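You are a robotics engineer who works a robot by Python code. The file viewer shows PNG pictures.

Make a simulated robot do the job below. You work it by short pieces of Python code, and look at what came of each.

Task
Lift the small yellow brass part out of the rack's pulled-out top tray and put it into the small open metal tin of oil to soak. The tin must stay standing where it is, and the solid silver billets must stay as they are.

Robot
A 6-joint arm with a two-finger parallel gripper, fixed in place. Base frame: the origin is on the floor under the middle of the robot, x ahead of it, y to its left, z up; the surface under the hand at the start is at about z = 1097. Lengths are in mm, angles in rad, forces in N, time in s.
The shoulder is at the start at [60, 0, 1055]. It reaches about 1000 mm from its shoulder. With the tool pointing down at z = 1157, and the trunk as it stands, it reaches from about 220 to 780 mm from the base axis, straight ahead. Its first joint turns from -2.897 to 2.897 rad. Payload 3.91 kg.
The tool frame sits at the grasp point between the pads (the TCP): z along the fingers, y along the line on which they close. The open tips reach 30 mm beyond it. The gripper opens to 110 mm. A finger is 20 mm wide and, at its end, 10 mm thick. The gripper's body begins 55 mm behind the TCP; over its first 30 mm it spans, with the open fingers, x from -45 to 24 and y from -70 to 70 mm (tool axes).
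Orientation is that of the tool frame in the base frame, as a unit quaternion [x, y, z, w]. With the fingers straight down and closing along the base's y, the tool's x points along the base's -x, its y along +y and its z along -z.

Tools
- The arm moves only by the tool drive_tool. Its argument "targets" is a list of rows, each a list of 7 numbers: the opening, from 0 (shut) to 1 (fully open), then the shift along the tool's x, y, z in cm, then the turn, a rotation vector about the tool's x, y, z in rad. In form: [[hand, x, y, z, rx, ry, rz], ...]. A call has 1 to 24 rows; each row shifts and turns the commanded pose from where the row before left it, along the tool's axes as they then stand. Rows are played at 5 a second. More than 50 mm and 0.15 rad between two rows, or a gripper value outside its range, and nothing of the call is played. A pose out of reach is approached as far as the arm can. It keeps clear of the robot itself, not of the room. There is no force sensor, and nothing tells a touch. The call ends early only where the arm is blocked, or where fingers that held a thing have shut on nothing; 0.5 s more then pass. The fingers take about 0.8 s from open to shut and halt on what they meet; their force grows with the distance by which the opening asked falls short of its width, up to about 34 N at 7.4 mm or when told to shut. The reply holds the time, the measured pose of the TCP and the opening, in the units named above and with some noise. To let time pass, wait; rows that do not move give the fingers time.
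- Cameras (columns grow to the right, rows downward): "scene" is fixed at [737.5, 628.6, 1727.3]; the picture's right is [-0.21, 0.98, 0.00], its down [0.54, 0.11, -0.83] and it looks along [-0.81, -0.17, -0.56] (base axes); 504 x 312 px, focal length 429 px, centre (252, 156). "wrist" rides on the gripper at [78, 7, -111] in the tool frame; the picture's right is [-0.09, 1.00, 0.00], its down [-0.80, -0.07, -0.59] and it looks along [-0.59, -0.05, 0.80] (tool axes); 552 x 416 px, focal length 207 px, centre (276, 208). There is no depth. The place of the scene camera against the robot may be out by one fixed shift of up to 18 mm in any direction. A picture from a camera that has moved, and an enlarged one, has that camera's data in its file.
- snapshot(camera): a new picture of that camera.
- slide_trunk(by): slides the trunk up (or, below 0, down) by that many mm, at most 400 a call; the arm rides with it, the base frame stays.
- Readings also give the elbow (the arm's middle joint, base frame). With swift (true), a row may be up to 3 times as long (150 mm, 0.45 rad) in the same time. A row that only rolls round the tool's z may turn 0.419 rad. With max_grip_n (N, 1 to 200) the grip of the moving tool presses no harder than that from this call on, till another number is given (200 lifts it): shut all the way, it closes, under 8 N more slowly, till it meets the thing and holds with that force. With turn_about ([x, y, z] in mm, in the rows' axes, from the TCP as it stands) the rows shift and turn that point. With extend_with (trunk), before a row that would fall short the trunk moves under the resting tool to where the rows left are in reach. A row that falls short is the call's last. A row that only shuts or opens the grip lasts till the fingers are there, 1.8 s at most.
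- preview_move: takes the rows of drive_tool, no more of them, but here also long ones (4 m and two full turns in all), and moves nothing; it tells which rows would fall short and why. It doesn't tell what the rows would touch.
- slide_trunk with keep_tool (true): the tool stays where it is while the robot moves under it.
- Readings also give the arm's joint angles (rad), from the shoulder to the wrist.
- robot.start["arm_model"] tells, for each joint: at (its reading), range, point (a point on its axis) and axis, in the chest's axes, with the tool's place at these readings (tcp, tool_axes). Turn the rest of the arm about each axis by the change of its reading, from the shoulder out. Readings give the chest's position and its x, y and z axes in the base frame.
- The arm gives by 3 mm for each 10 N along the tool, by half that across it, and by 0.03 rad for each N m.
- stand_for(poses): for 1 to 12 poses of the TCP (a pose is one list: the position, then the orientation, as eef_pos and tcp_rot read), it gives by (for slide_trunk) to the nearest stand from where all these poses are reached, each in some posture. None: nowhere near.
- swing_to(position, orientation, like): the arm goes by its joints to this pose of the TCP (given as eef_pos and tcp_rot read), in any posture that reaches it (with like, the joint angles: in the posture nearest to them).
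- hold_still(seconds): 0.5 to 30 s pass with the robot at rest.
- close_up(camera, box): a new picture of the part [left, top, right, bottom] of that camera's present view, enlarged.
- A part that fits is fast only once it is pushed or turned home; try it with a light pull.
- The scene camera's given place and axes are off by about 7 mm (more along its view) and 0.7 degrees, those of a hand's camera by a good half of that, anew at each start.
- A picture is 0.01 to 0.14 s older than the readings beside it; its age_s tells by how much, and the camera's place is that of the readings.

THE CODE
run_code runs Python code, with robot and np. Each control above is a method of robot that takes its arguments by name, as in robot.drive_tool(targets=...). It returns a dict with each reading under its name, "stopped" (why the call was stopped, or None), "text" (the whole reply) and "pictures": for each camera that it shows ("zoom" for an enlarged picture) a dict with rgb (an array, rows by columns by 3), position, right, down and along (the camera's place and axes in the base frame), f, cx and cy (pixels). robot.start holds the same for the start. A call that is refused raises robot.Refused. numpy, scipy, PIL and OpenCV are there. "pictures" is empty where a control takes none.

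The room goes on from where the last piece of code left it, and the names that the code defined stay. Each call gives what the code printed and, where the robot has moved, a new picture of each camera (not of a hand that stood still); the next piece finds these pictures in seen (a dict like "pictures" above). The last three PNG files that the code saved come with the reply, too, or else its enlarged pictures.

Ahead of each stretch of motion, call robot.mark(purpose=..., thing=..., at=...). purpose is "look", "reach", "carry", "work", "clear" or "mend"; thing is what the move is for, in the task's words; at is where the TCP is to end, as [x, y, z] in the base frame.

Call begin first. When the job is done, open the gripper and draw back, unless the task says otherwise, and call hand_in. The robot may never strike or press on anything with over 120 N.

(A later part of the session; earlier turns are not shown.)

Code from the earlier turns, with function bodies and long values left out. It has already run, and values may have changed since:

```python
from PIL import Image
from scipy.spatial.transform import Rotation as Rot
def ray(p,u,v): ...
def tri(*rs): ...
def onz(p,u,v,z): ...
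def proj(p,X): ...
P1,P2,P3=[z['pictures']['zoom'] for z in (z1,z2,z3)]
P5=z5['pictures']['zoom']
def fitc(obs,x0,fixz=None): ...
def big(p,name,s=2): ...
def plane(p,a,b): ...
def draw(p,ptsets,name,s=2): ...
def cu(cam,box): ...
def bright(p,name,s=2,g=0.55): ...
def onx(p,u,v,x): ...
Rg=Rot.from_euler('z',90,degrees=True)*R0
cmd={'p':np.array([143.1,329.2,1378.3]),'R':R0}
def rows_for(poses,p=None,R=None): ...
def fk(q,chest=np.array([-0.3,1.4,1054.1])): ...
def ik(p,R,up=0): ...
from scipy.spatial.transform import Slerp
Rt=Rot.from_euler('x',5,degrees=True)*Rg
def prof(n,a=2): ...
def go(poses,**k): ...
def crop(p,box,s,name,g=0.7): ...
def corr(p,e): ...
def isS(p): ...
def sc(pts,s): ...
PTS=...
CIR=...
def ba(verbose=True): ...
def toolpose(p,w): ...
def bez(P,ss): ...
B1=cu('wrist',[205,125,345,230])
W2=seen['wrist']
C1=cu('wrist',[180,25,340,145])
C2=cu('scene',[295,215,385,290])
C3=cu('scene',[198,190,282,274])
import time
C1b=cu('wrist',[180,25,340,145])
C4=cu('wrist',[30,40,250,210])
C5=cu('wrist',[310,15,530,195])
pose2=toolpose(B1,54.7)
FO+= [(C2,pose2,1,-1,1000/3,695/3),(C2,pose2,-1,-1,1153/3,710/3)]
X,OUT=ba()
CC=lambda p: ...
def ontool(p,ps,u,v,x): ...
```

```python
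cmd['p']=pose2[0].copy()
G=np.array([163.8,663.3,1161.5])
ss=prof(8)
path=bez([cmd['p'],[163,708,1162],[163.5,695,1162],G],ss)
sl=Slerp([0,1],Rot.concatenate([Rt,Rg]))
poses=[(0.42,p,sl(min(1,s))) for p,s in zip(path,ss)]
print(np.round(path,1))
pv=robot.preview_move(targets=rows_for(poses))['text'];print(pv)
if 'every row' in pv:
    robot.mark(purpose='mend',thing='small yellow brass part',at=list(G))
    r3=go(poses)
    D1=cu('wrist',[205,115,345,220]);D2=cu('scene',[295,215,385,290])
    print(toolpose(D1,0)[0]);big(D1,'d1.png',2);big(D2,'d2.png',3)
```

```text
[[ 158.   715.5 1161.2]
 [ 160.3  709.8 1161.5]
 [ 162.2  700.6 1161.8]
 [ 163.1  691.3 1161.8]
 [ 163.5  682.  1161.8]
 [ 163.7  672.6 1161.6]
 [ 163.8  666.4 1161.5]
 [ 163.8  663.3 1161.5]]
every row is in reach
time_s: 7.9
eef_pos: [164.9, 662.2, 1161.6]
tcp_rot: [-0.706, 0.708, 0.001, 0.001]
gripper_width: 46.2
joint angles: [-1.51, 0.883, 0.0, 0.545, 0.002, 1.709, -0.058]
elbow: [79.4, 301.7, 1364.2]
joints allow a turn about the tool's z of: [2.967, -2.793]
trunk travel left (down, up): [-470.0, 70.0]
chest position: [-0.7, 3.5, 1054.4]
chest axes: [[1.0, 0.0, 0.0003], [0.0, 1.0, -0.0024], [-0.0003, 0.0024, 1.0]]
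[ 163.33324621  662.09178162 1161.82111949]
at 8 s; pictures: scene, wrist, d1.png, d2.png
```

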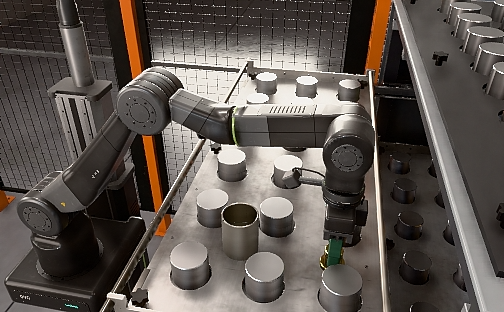

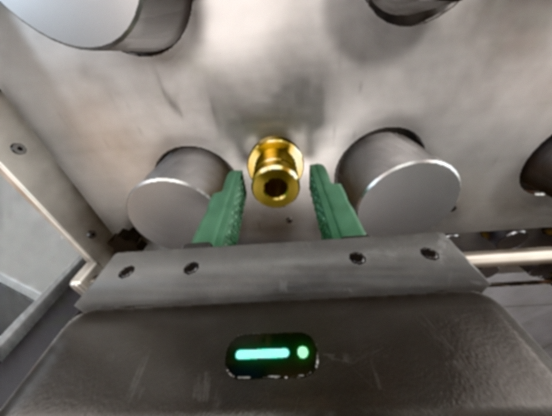

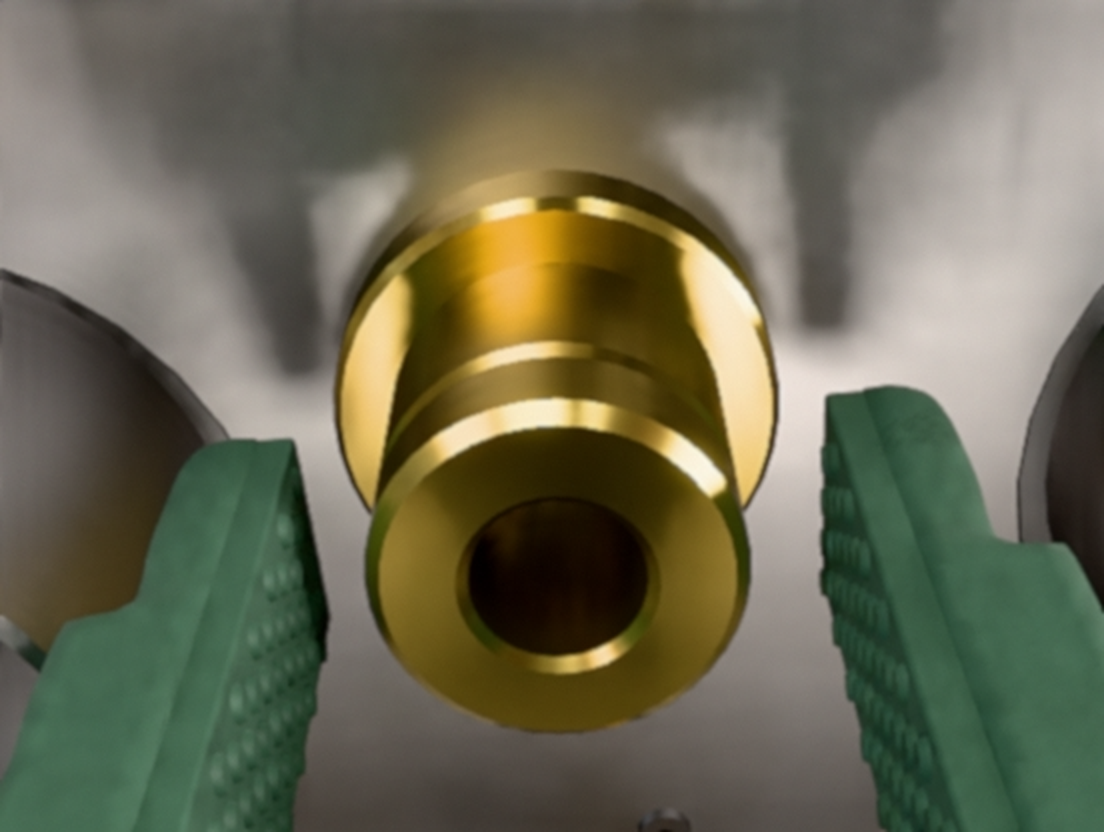

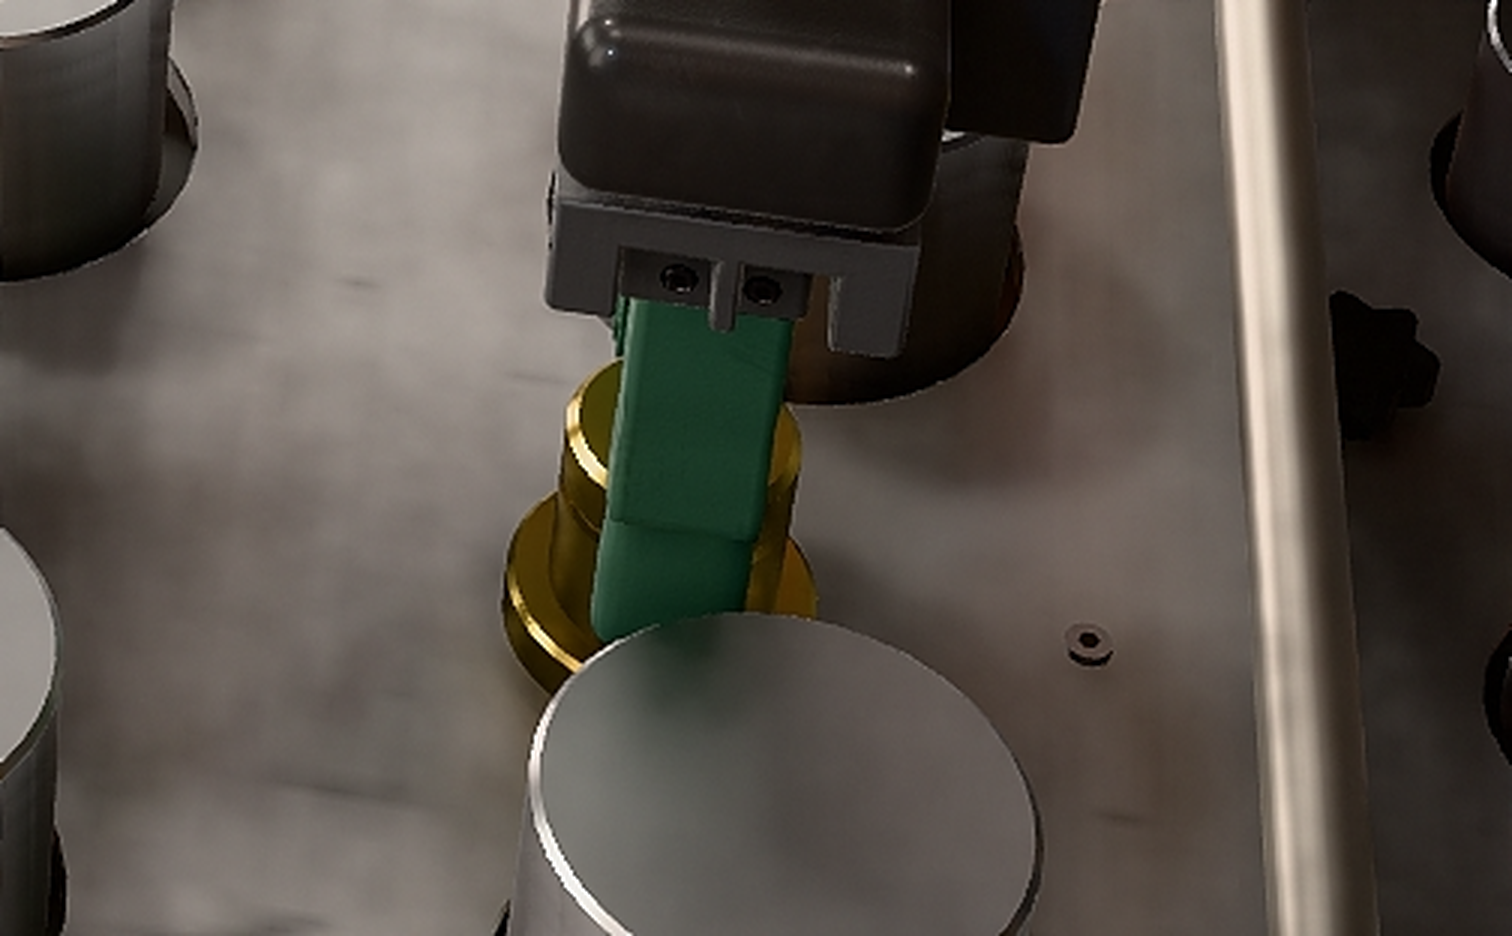

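```python
robot.mark(purpose='reach',thing='small yellow brass part',at=list(G))
r4=go([(0.0,G,Rg)])
E1=cu('wrist',[205,115,345,220]);E2=cu('scene',[198,190,282,274])
print(toolpose(E1,0)[0]);big(E1,'e1.png',2);big(E2,'e2.png',3)
```

```text
time_s: 9.1
eef_pos: [165.3, 662.3, 1162.0]
tcp_rot: [-0.706, 0.708, 0.001, 0.001]
gripper_width: 33.2
joint angles: [-1.51, 0.885, 0.0, 0.539, 0.0, 1.714, -0.058]
elbow: [81.6, 300.9, 1368.2]
joints allow a turn about the tool's z of: [2.967, -2.793]
trunk travel left (down, up): [-470.0, 70.0]
chest position: [-0.6, 3.5, 1054.4]
chest axes: [[1.0, 0.0, 0.0002], [0.0, 1.0, -0.0024], [-0.0002, 0.0024, 1.0]]
[ 163.68842182  662.03726243 1161.81068055]
at 9 s; pictures: scene, wrist, e1.png, e2.png
```

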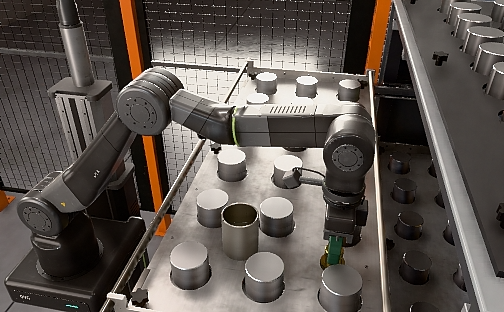

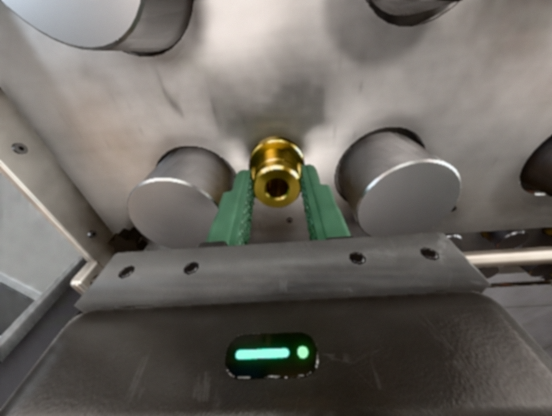

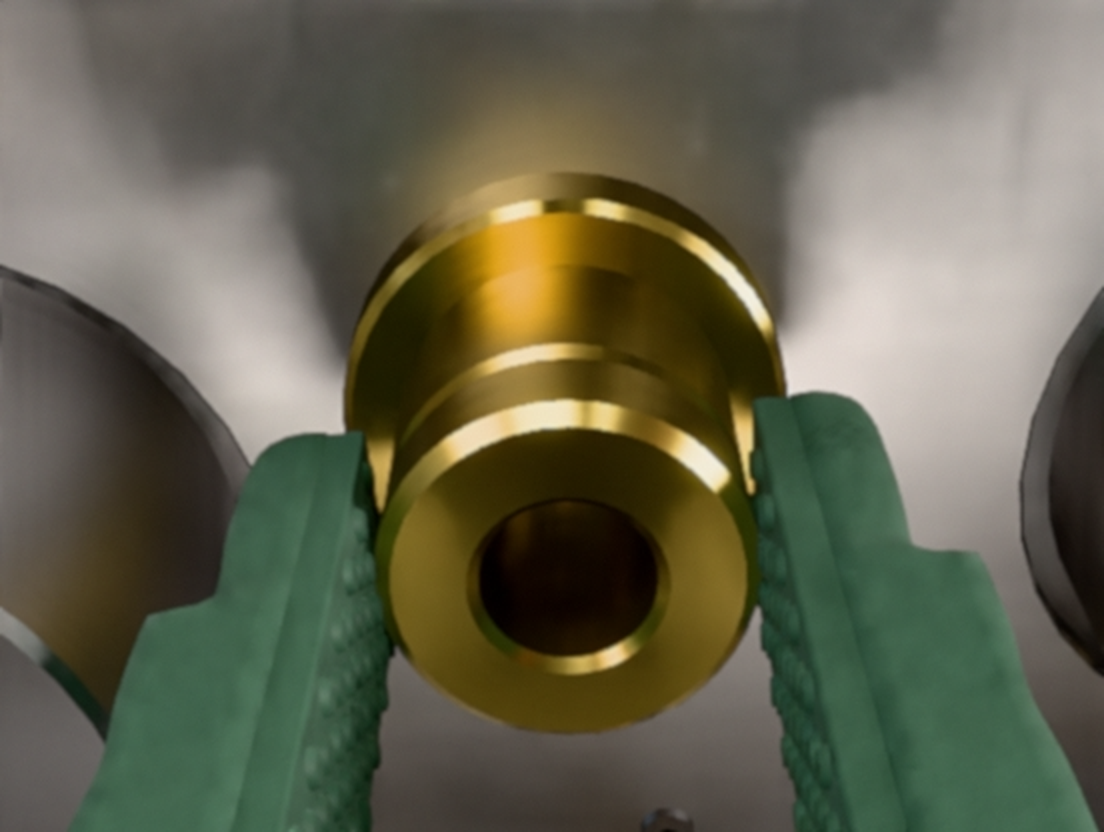

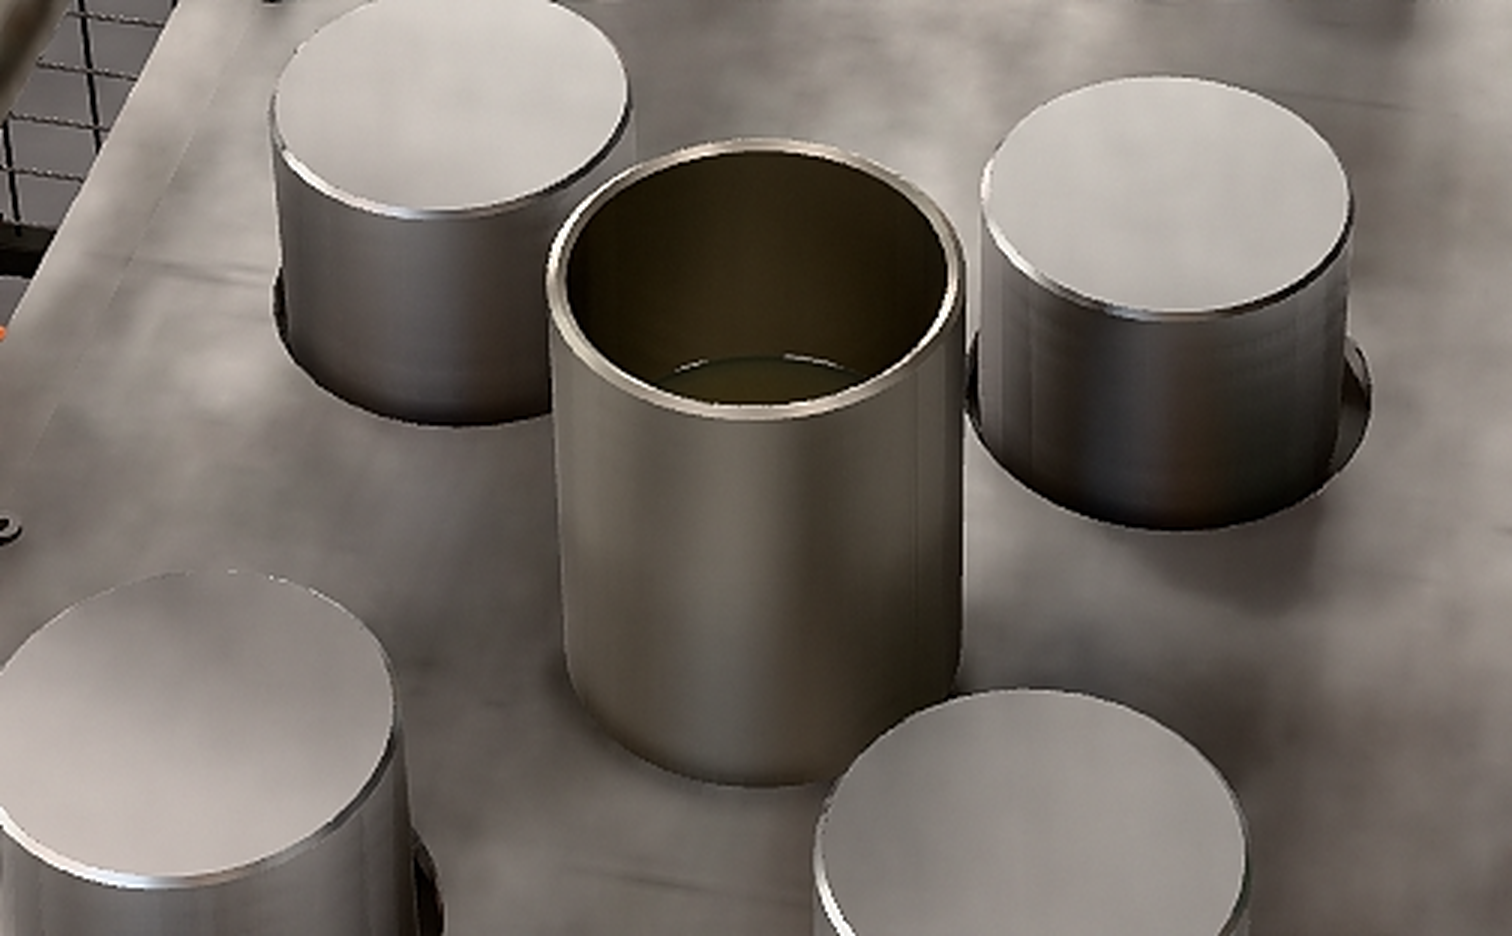

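```python
H=np.array([153.5,484.5,1260.])
path=bez([G,[163.8,663,1255],[158,610,1290],[153.5,484.5,1305],H],prof(15,3))
print(np.round(path))
poses=[(0.0,p,Rg) for p in path]
pv=robot.preview_move(targets=rows_for(poses))['text'];print(pv)
if 'every row' in pv:
    robot.mark(purpose='carry',thing='small yellow brass part',at=[153.5,484,1195])
    r5=go(poses)
    F1=cu('wrist',[205,105,345,210]);F2=cu('scene',[190,150,290,234])
    print(toolpose(F1,0)[0]);big(F1,'f1.png',2);big(F2,'f2.png',3)
```

```text
[[ 164.  663. 1167.]
 [ 164.  663. 1178.]
 [ 164.  660. 1194.]
 [ 163.  654. 1215.]
 [ 162.  643. 1234.]
 [ 161.  629. 1251.]
 [ 160.  611. 1264.]
 [ 159.  592. 1273.]
 [ 157.  571. 1280.]
 [ 156.  549. 1284.]
 [ 155.  527. 1285.]
 [ 154.  506. 1282.]
 [ 154.  491. 1274.]
 [ 154.  485. 1265.]
 [ 154.  484. 1260.]]
every row is in reach
time_s: 12.4
eef_pos: [153.4, 483.4, 1259.8]
tcp_rot: [-0.706, 0.708, 0.001, 0.001]
gripper_width: 33.2
joint angles: [-1.511, 0.401, 0.0, 1.044, 0.0, 1.693, -0.056]
elbow: [65.4, 120.2, 1469.3]
joints allow a turn about the tool's z of: [2.967, -2.793]
trunk travel left (down, up): [-470.0, 70.0]
chest position: [-0.3, 1.6, 1054.9]
chest axes: [[1.0, 0.0, 0.0003], [0.0, 1.0, -0.0016], [-0.0003, 0.0016, 1.0]]
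[ 151.01324666  484.2098406  1261.85534014]
at 12 s; pictures: scene, wrist, f1.png, f2.png
```

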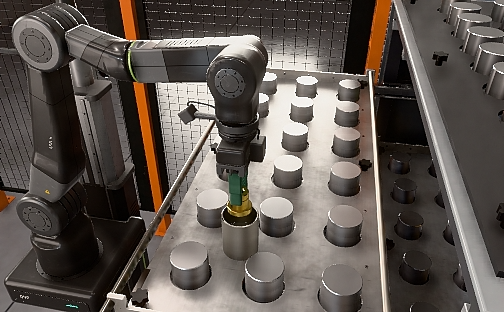

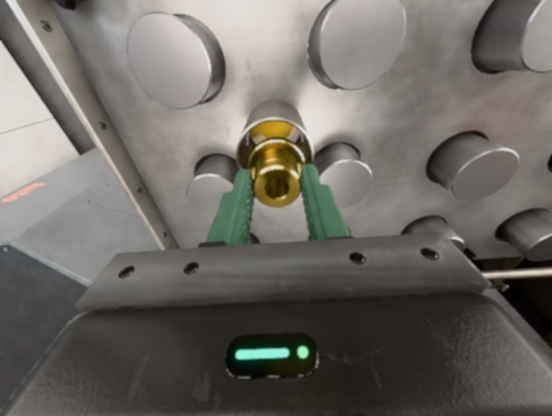

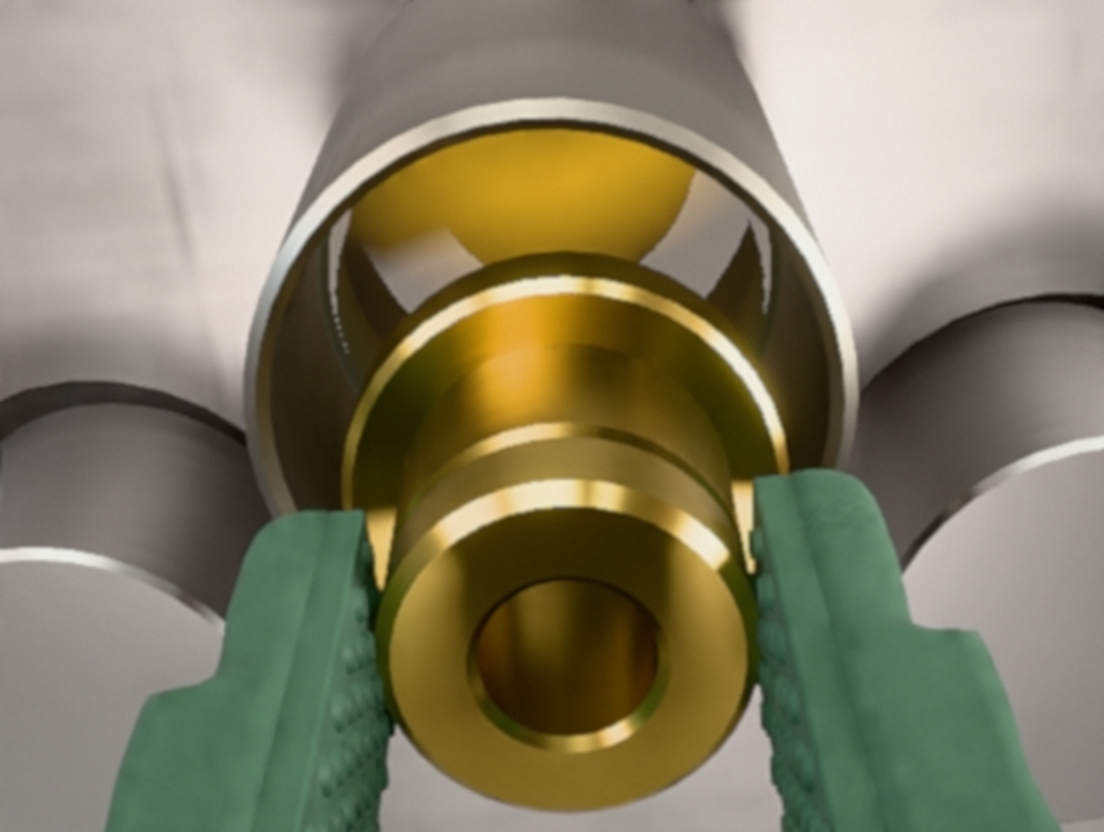

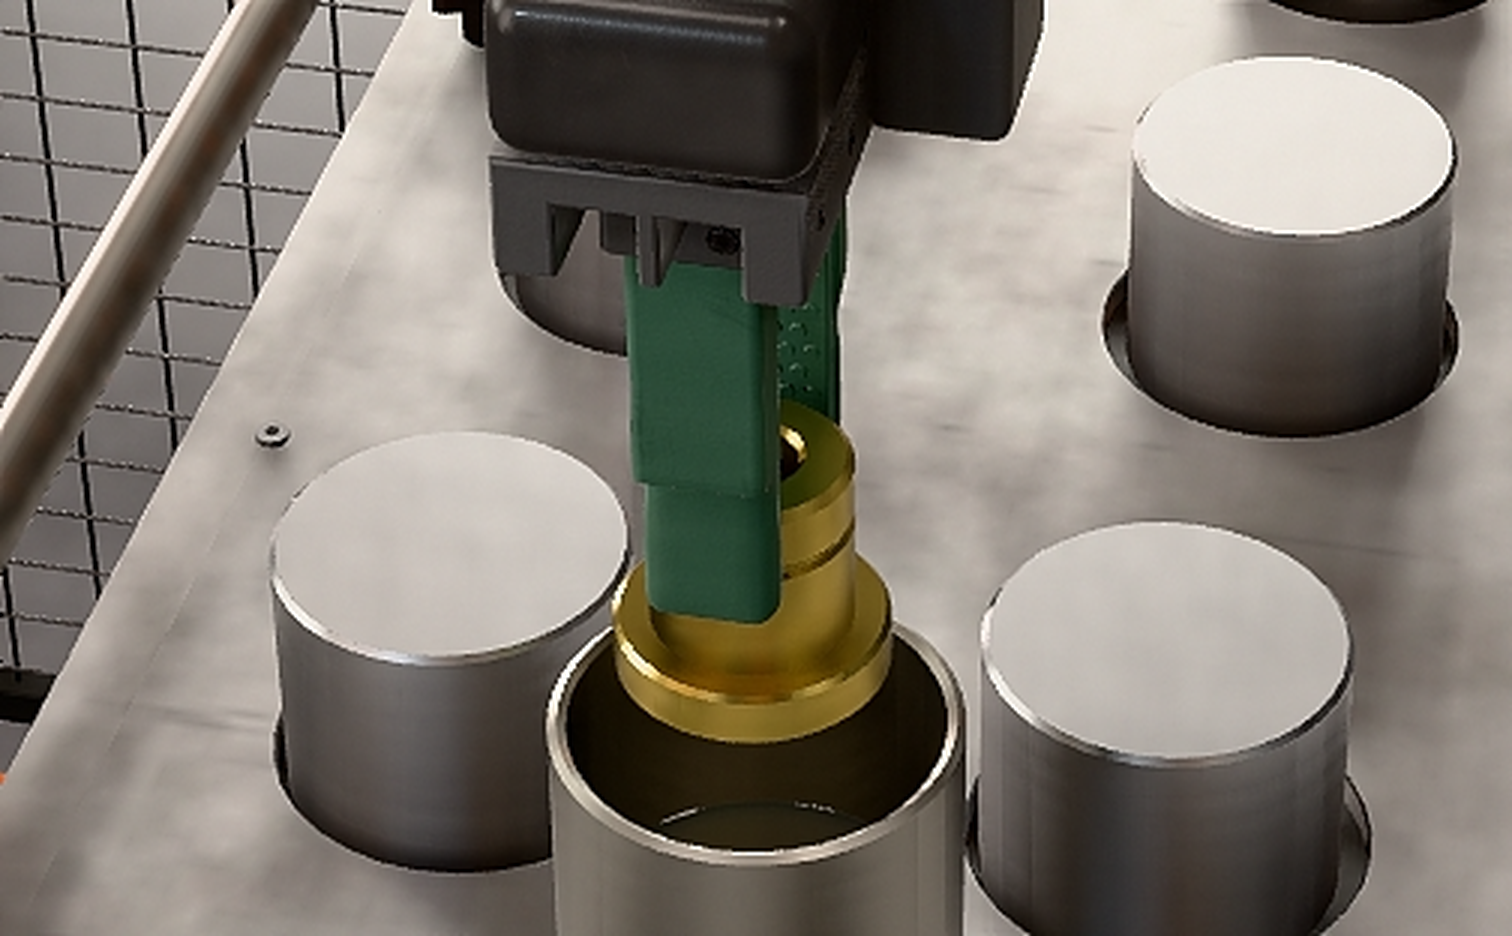

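```python
pose5=toolpose(F1,33.9)
outer=sc([(244,400),(859,400),(545,98),(400,135),(290,232),(700,135),(815,245)],2)
print('scene outer',fitc([(CC(F2),sc([(547,725),(966,725),(757,866)],3))],[153,484,1190,35],1190))
for z in (1187,1189,1191,1193):
    c,r=fitc([(CC(F1),outer)],[153,484,z,35],z);print(c,r,'rel',(c[:3]-pose5[0]).round(1),pose5[1].inv().apply(c[:3]-pose5[0]).round(1))
print('part top in tool',pose5[1].inv().apply(onz(CC(F1),568/2,664/2,pose5[0][2]-13)-pose5[0]).round(1))
print('flange in scene',[fitc([(CC(F2),sc([(612,612),(893,612),(755,703)],3))],[153,484,z,23],z)[0] for z in (1211,1213,1215)])
print('flange in wrist',[fitc([(CC(F1),sc([(342,480),(788,470),(565,277)],2))],[153,484,z,23],z)[0]-np.r_[pose5[0],0] for z in (1211,1213,1215)])
# oil level and tin floor
print('oil',onx(CC(F2),765/3,802/3,153.5-31),'tin foot',onx(CC(E2),765/3,786/3,153.5+34.3))
def fing(p,R,w):
    return [[p+R.apply([a,s*b,c]) for a,b,c in ((-9.7,w/2+9.3,25.8),(9.7,w/2+9.3,25.8),(9.7,w/2+9.3,0),(9.7,w/2+14,-2.5),(-9.7,w/2+14,-2.5),(-9.7,w/2+9.3,0))] for s in (1,-1)]
draw(CC(F2),fing(pose5[0],pose5[1],33.9),'f2.png',3)
```

```text
scene outer (array([ 152.2,  483.8, 1190. ,   35.1]), array([-0., -0.,  0.]))
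[ 152.6  488.7 1186.8   36.1] [-0.1  0.2 -0.   0.   0.2 -0.  -0.2] rel [  1.6   4.5 -75.1] [-4.3 -1.7 75.1]
[ 152.5  487.9 1178.9   35.7] [-0.1  0.2 -0.   0.   0.2 -0.  -0.2] rel [  1.5   3.7 -83. ] [-3.5 -1.6 83. ]
[ 152.5  487.  1190.4   35.3] [-0.1  0.2 -0.   0.   0.2 -0.  -0.2] rel [  1.5   2.8 -71.5] [-2.6 -1.6 71.5]
[ 152.4  486.2 1193.    34.9] [-0.1  0.2 -0.   0.   0.2 -0.  -0.2] rel [  1.4   2.  -68.9] [-1.8 -1.5 68.9]
part top in tool [-0.2 -0.  13. ]
flange in scene [array([ 148.5,  482.5, 1211. ,   23.3]), array([ 150.8,  483. , 1213. ,   23.2]), array([ 153.1,  483.6, 1215. ,   23.1])]
flange in wrist [array([-1.32466569e-02,  2.89015940e+00, -5.08553401e+01,  2.35000000e+01]), array([-1.32466569e-02,  1.99015940e+00, -4.88553401e+01,  2.32000000e+01]), array([ -0.11324666,   0.9901594 , -46.85534014,  22.9       ])]
oil [ 122.5  478.3 1143.4] tin foot [ 187.8  492.4 1106.2]
at 12 s; pictures: f2.png
```

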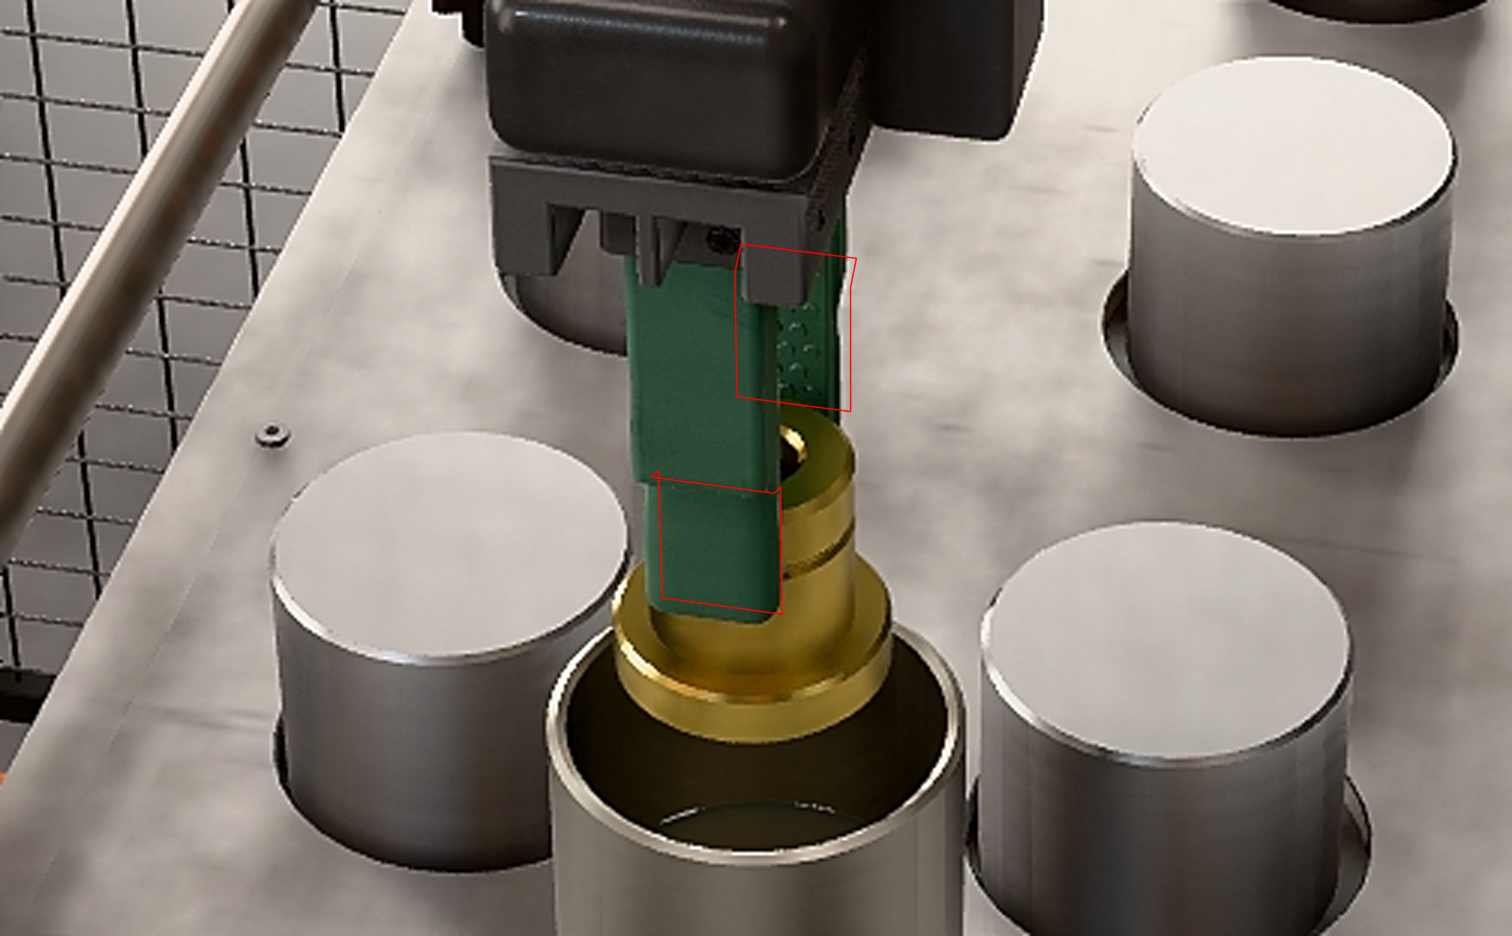

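```python
L=np.array([155.0,485.7,1195.])
path=bez([H,[155,485.7,1255],[155,485.7,1245],[155,485.7,1230],L],prof(8))
robot.mark(purpose='carry',thing='small yellow brass part',at=list(L))
r6=go([(0.0,p,Rg) for p in path])
G1=cu('wrist',[195,115,355,235]);G2=cu('scene',[198,180,282,264])
print(toolpose(G1,0)[0]);big(G1,'g1.png',2);big(G2,'g2.png',3)
```

```text
time_s: 14.4
eef_pos: [155.5, 485.4, 1194.4]
tcp_rot: [-0.706, 0.708, 0.0, 0.0]
gripper_width: 33.2
joint angles: [-1.508, 0.421, 0.0, 1.199, 0.0, 1.518, -0.061]
elbow: [67.9, 128.4, 1467.7]
joints allow a turn about the tool's z of: [2.967, -2.793]
trunk travel left (down, up): [-470.0, 70.0]
chest position: [-0.3, 1.7, 1054.9]
chest axes: [[1.0, 0.0, 0.0003], [0.0, 1.0, -0.0018], [-0.0003, 0.0018, 1.0]]
[ 155.03458847  483.7661562  1195.19776653]
at 14 s; pictures: scene, wrist, g1.png, g2.png
```

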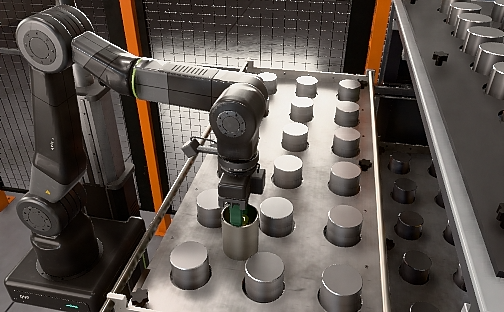

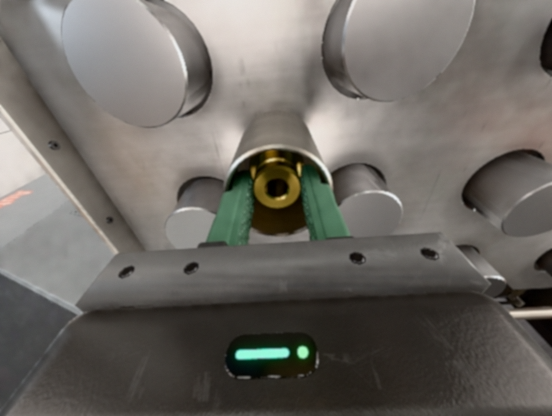

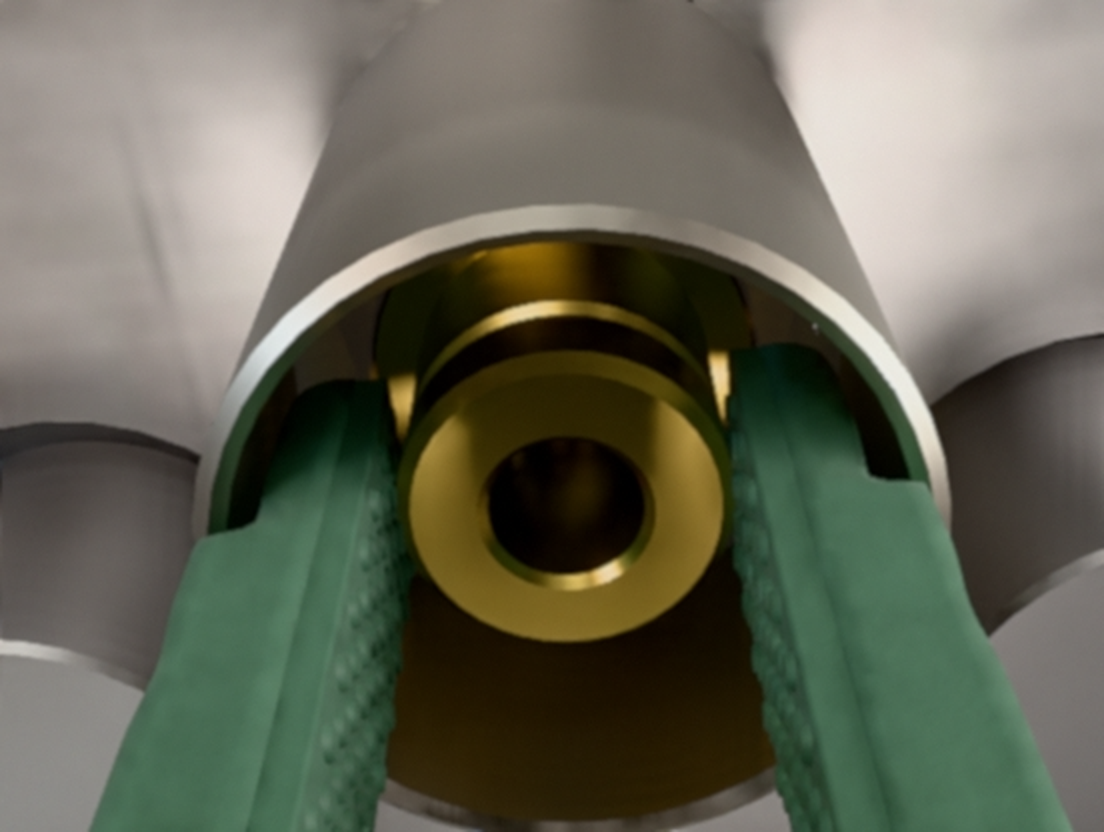

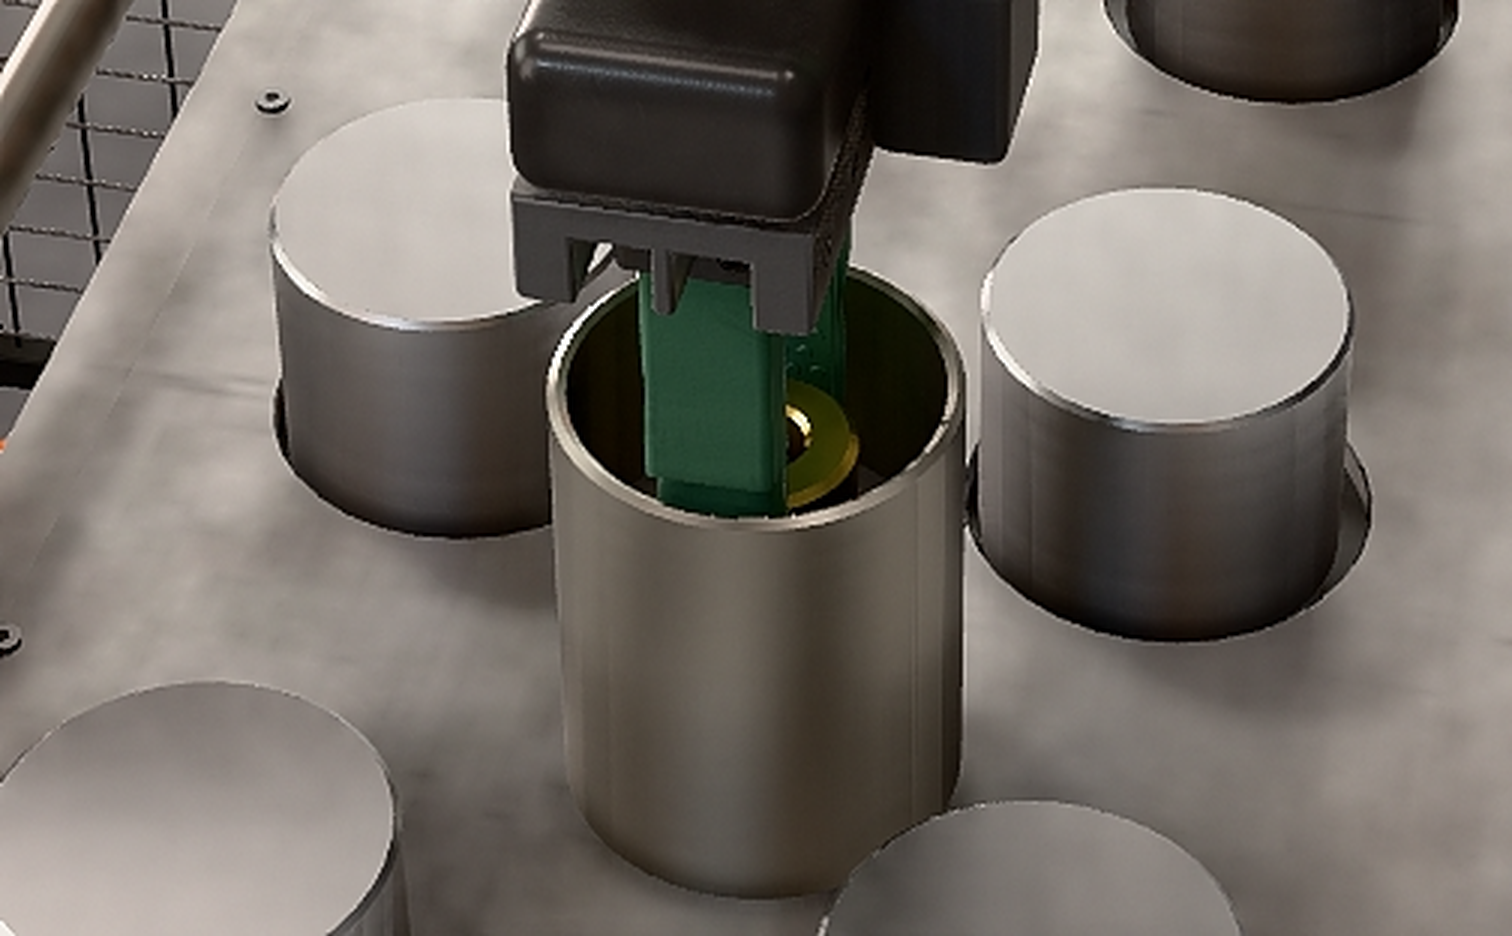

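```python
robot.mark(purpose='clear',thing='small yellow brass part',at=list(L))
r7=go([(0.342,L,Rg)])
H1=cu('wrist',[195,100,355,220]);H2=cu('scene',[198,180,282,264])
big(H1,'h1.png',2);big(H2,'h2.png',3)
```

```text
time_s: 15.3
eef_pos: [154.8, 484.6, 1195.1]
tcp_rot: [-0.706, 0.708, 0.0, 0.0]
gripper_width: 37.3
joint angles: [-1.508, 0.421, 0.0, 1.201, 0.0, 1.52, -0.059]
elbow: [66.7, 127.4, 1469.0]
joints allow a turn about the tool's z of: [2.967, -2.793]
trunk travel left (down, up): [-470.0, 70.0]
chest position: [-0.4, 1.5, 1055.0]
chest axes: [[1.0, 0.0, 0.0003], [0.0, 1.0, -0.0015], [-0.0003, 0.0015, 1.0]]
at 15 s; pictures: scene, wrist, h1.png, h2.png
```

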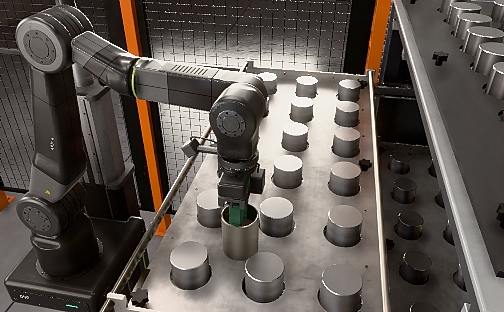

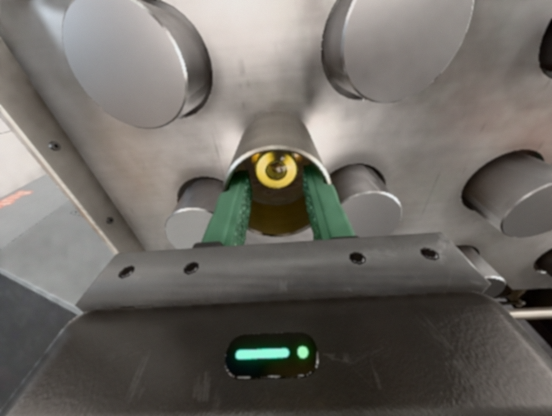

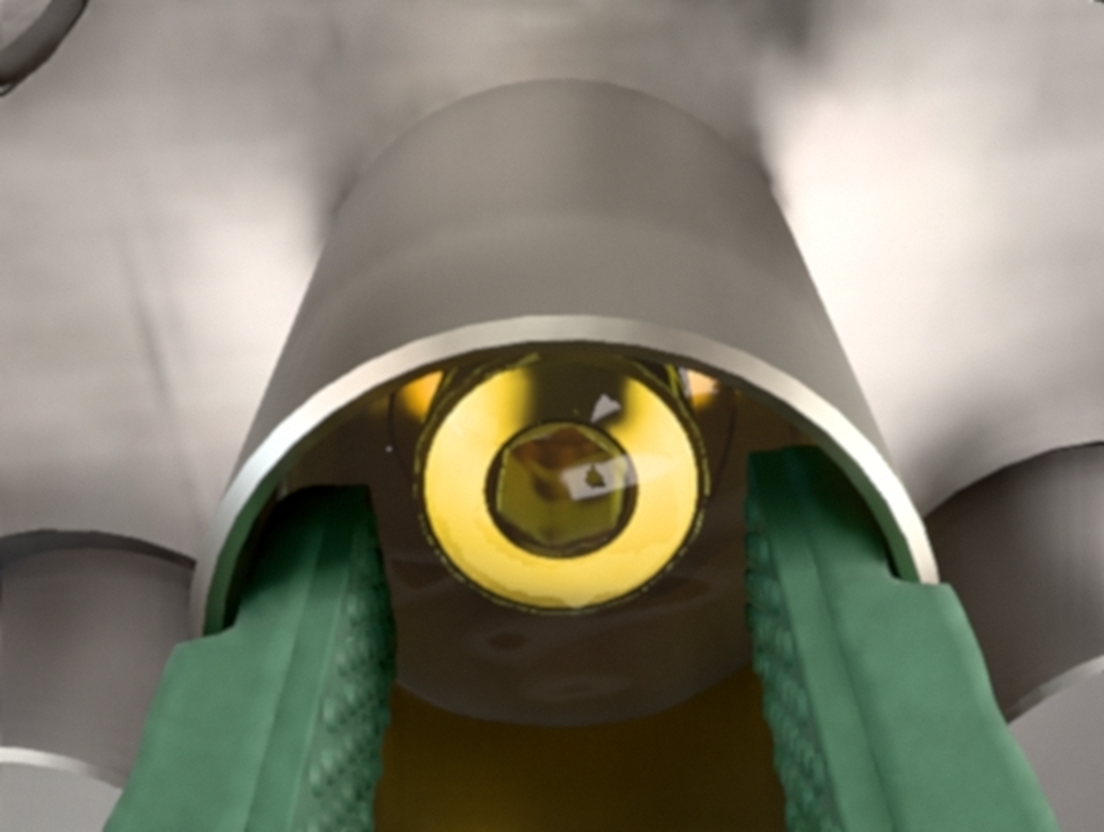

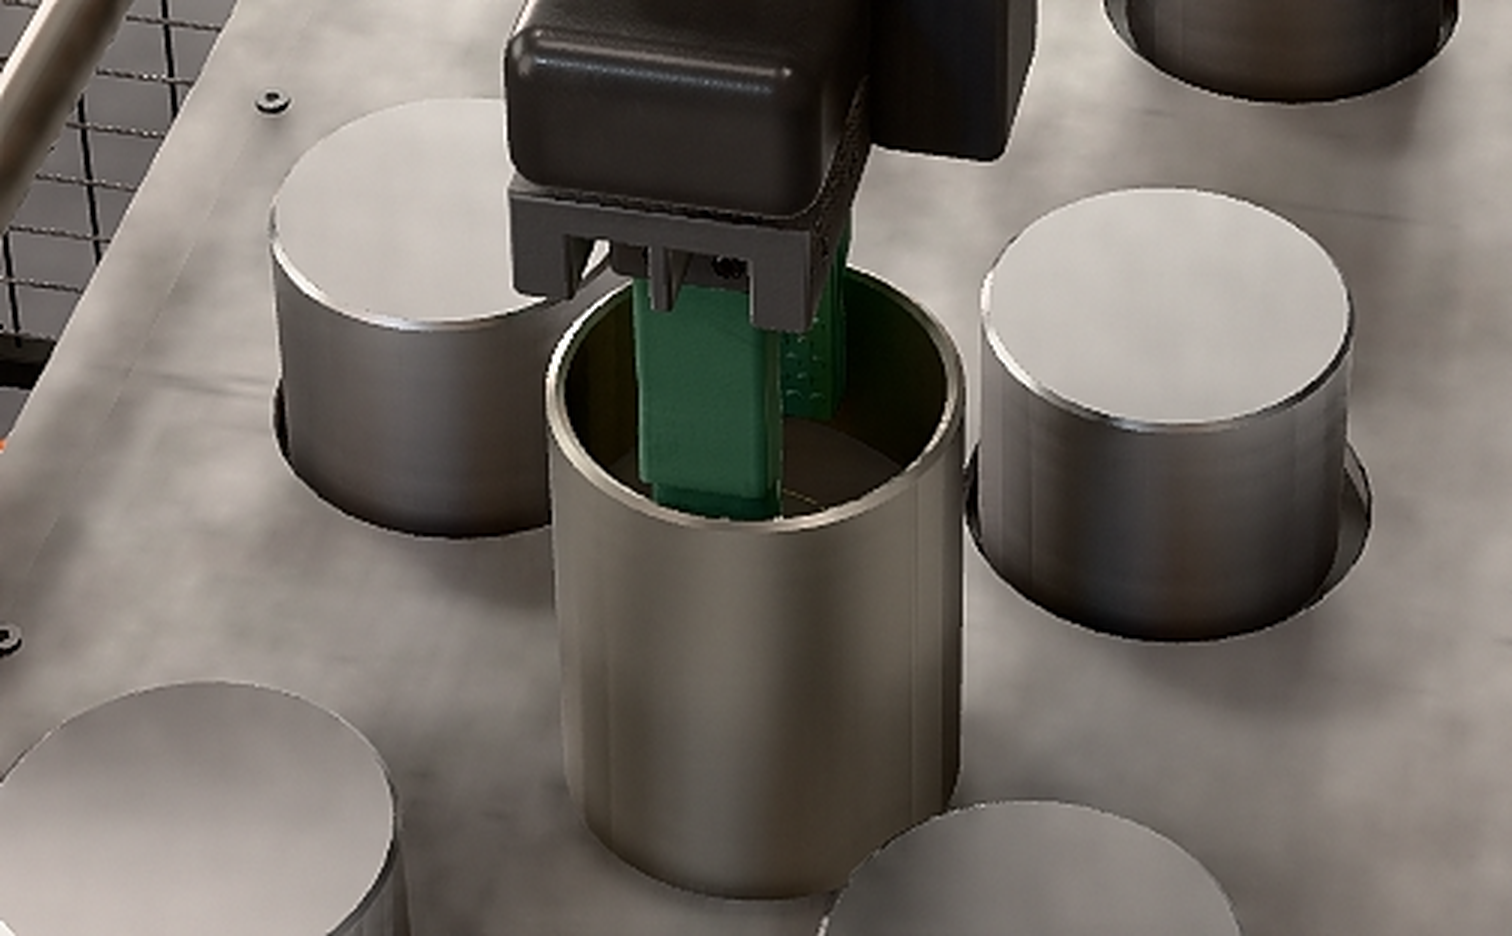

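```python
zs=[1199,1207,1220,1238,1260,1283,1303,1318,1327,1330]
gs=[.342]*5+[.55,.8,1,1,1]
poses=[(g,np.array([154.3,485.9,z]),Rg) for g,z in zip(gs,zs)]
pv=robot.preview_move(targets=rows_for(poses))['text'];print(pv)
if 'every row' in pv:
    robot.mark(purpose='clear',thing='small open metal tin of oil',at=[154.3,485.9,1330])
    r8=go(poses)
    I1=cu('wrist',[215,70,335,160]);I2=cu('scene',[198,190,282,274]);I3=cu('scene',[130,170,400,312])
    big(I1,'i1.png',2)
    Image.fromarray(np.vstack([np.hstack([P2['rgb'],I2['rgb']]),np.hstack([P5['rgb'],I3['rgb']])])).save('cmp.png')
```

```text
every row is in reach
time_s: 18.2
eef_pos: [154.7, 484.6, 1328.1]
tcp_rot: [-0.706, 0.708, -0.001, 0.0]
gripper_width: 109.9
joint angles: [-1.51, 0.419, 0.0, 0.831, -0.002, 1.89, -0.058]
elbow: [66.7, 127.4, 1469.0]
joints allow a turn about the tool's z of: [2.967, -2.793]
trunk travel left (down, up): [-470.0, 70.0]
chest position: [-0.4, 1.5, 1054.9]
chest axes: [[1.0, 0.0, 0.0003], [0.0, 1.0, -0.0015], [-0.0003, 0.0015, 1.0]]
at 18 s; pictures: scene, wrist, i1.png, cmp.png
```

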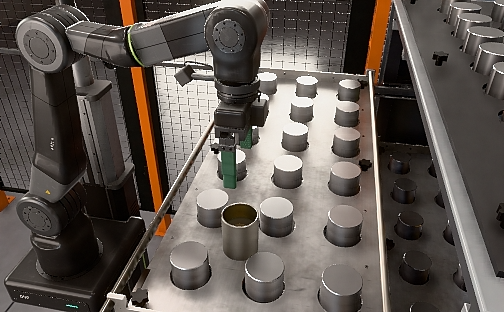

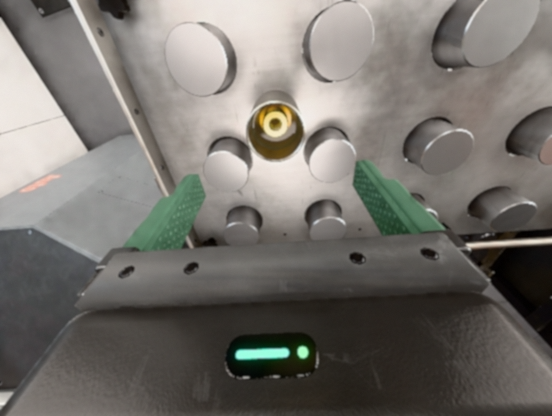

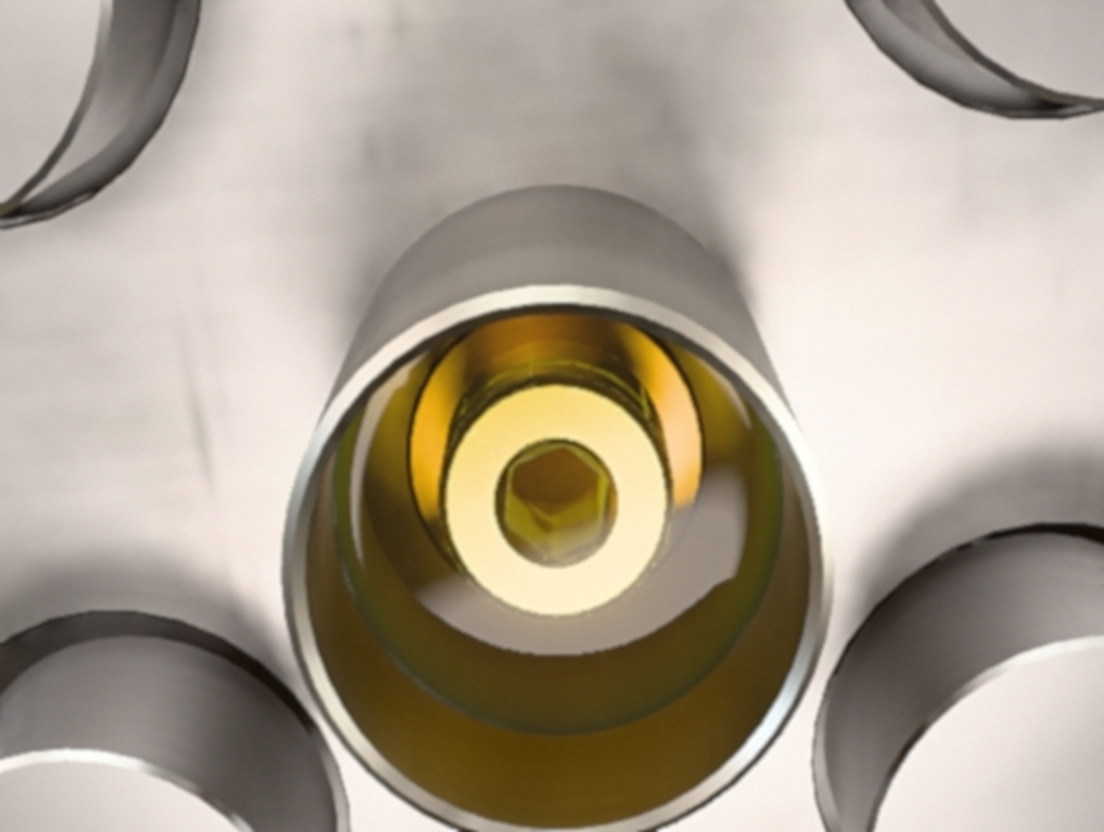

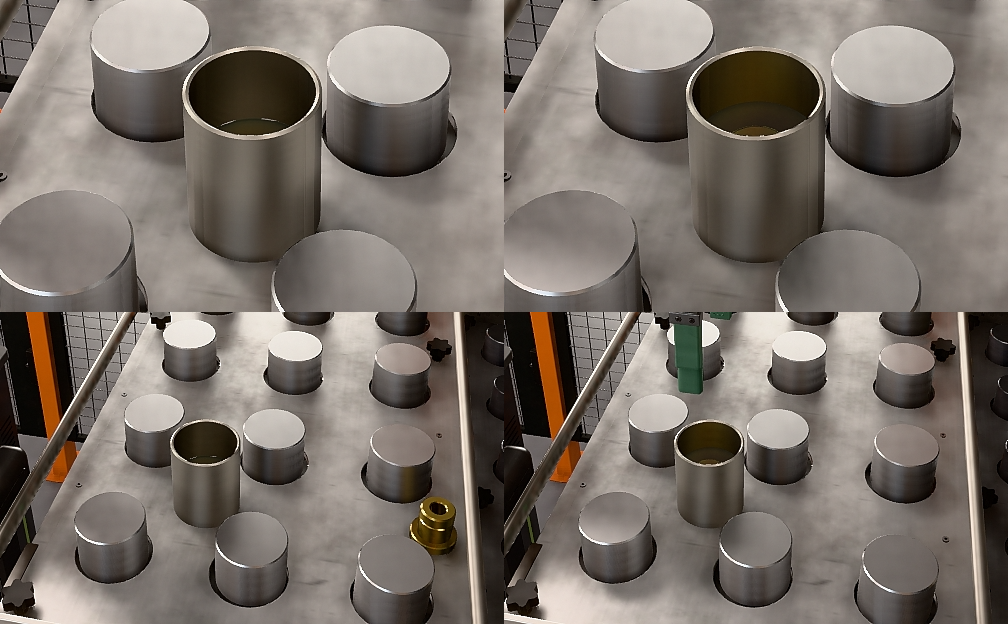

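Request:
hand_in()

```text
Handed in.
```

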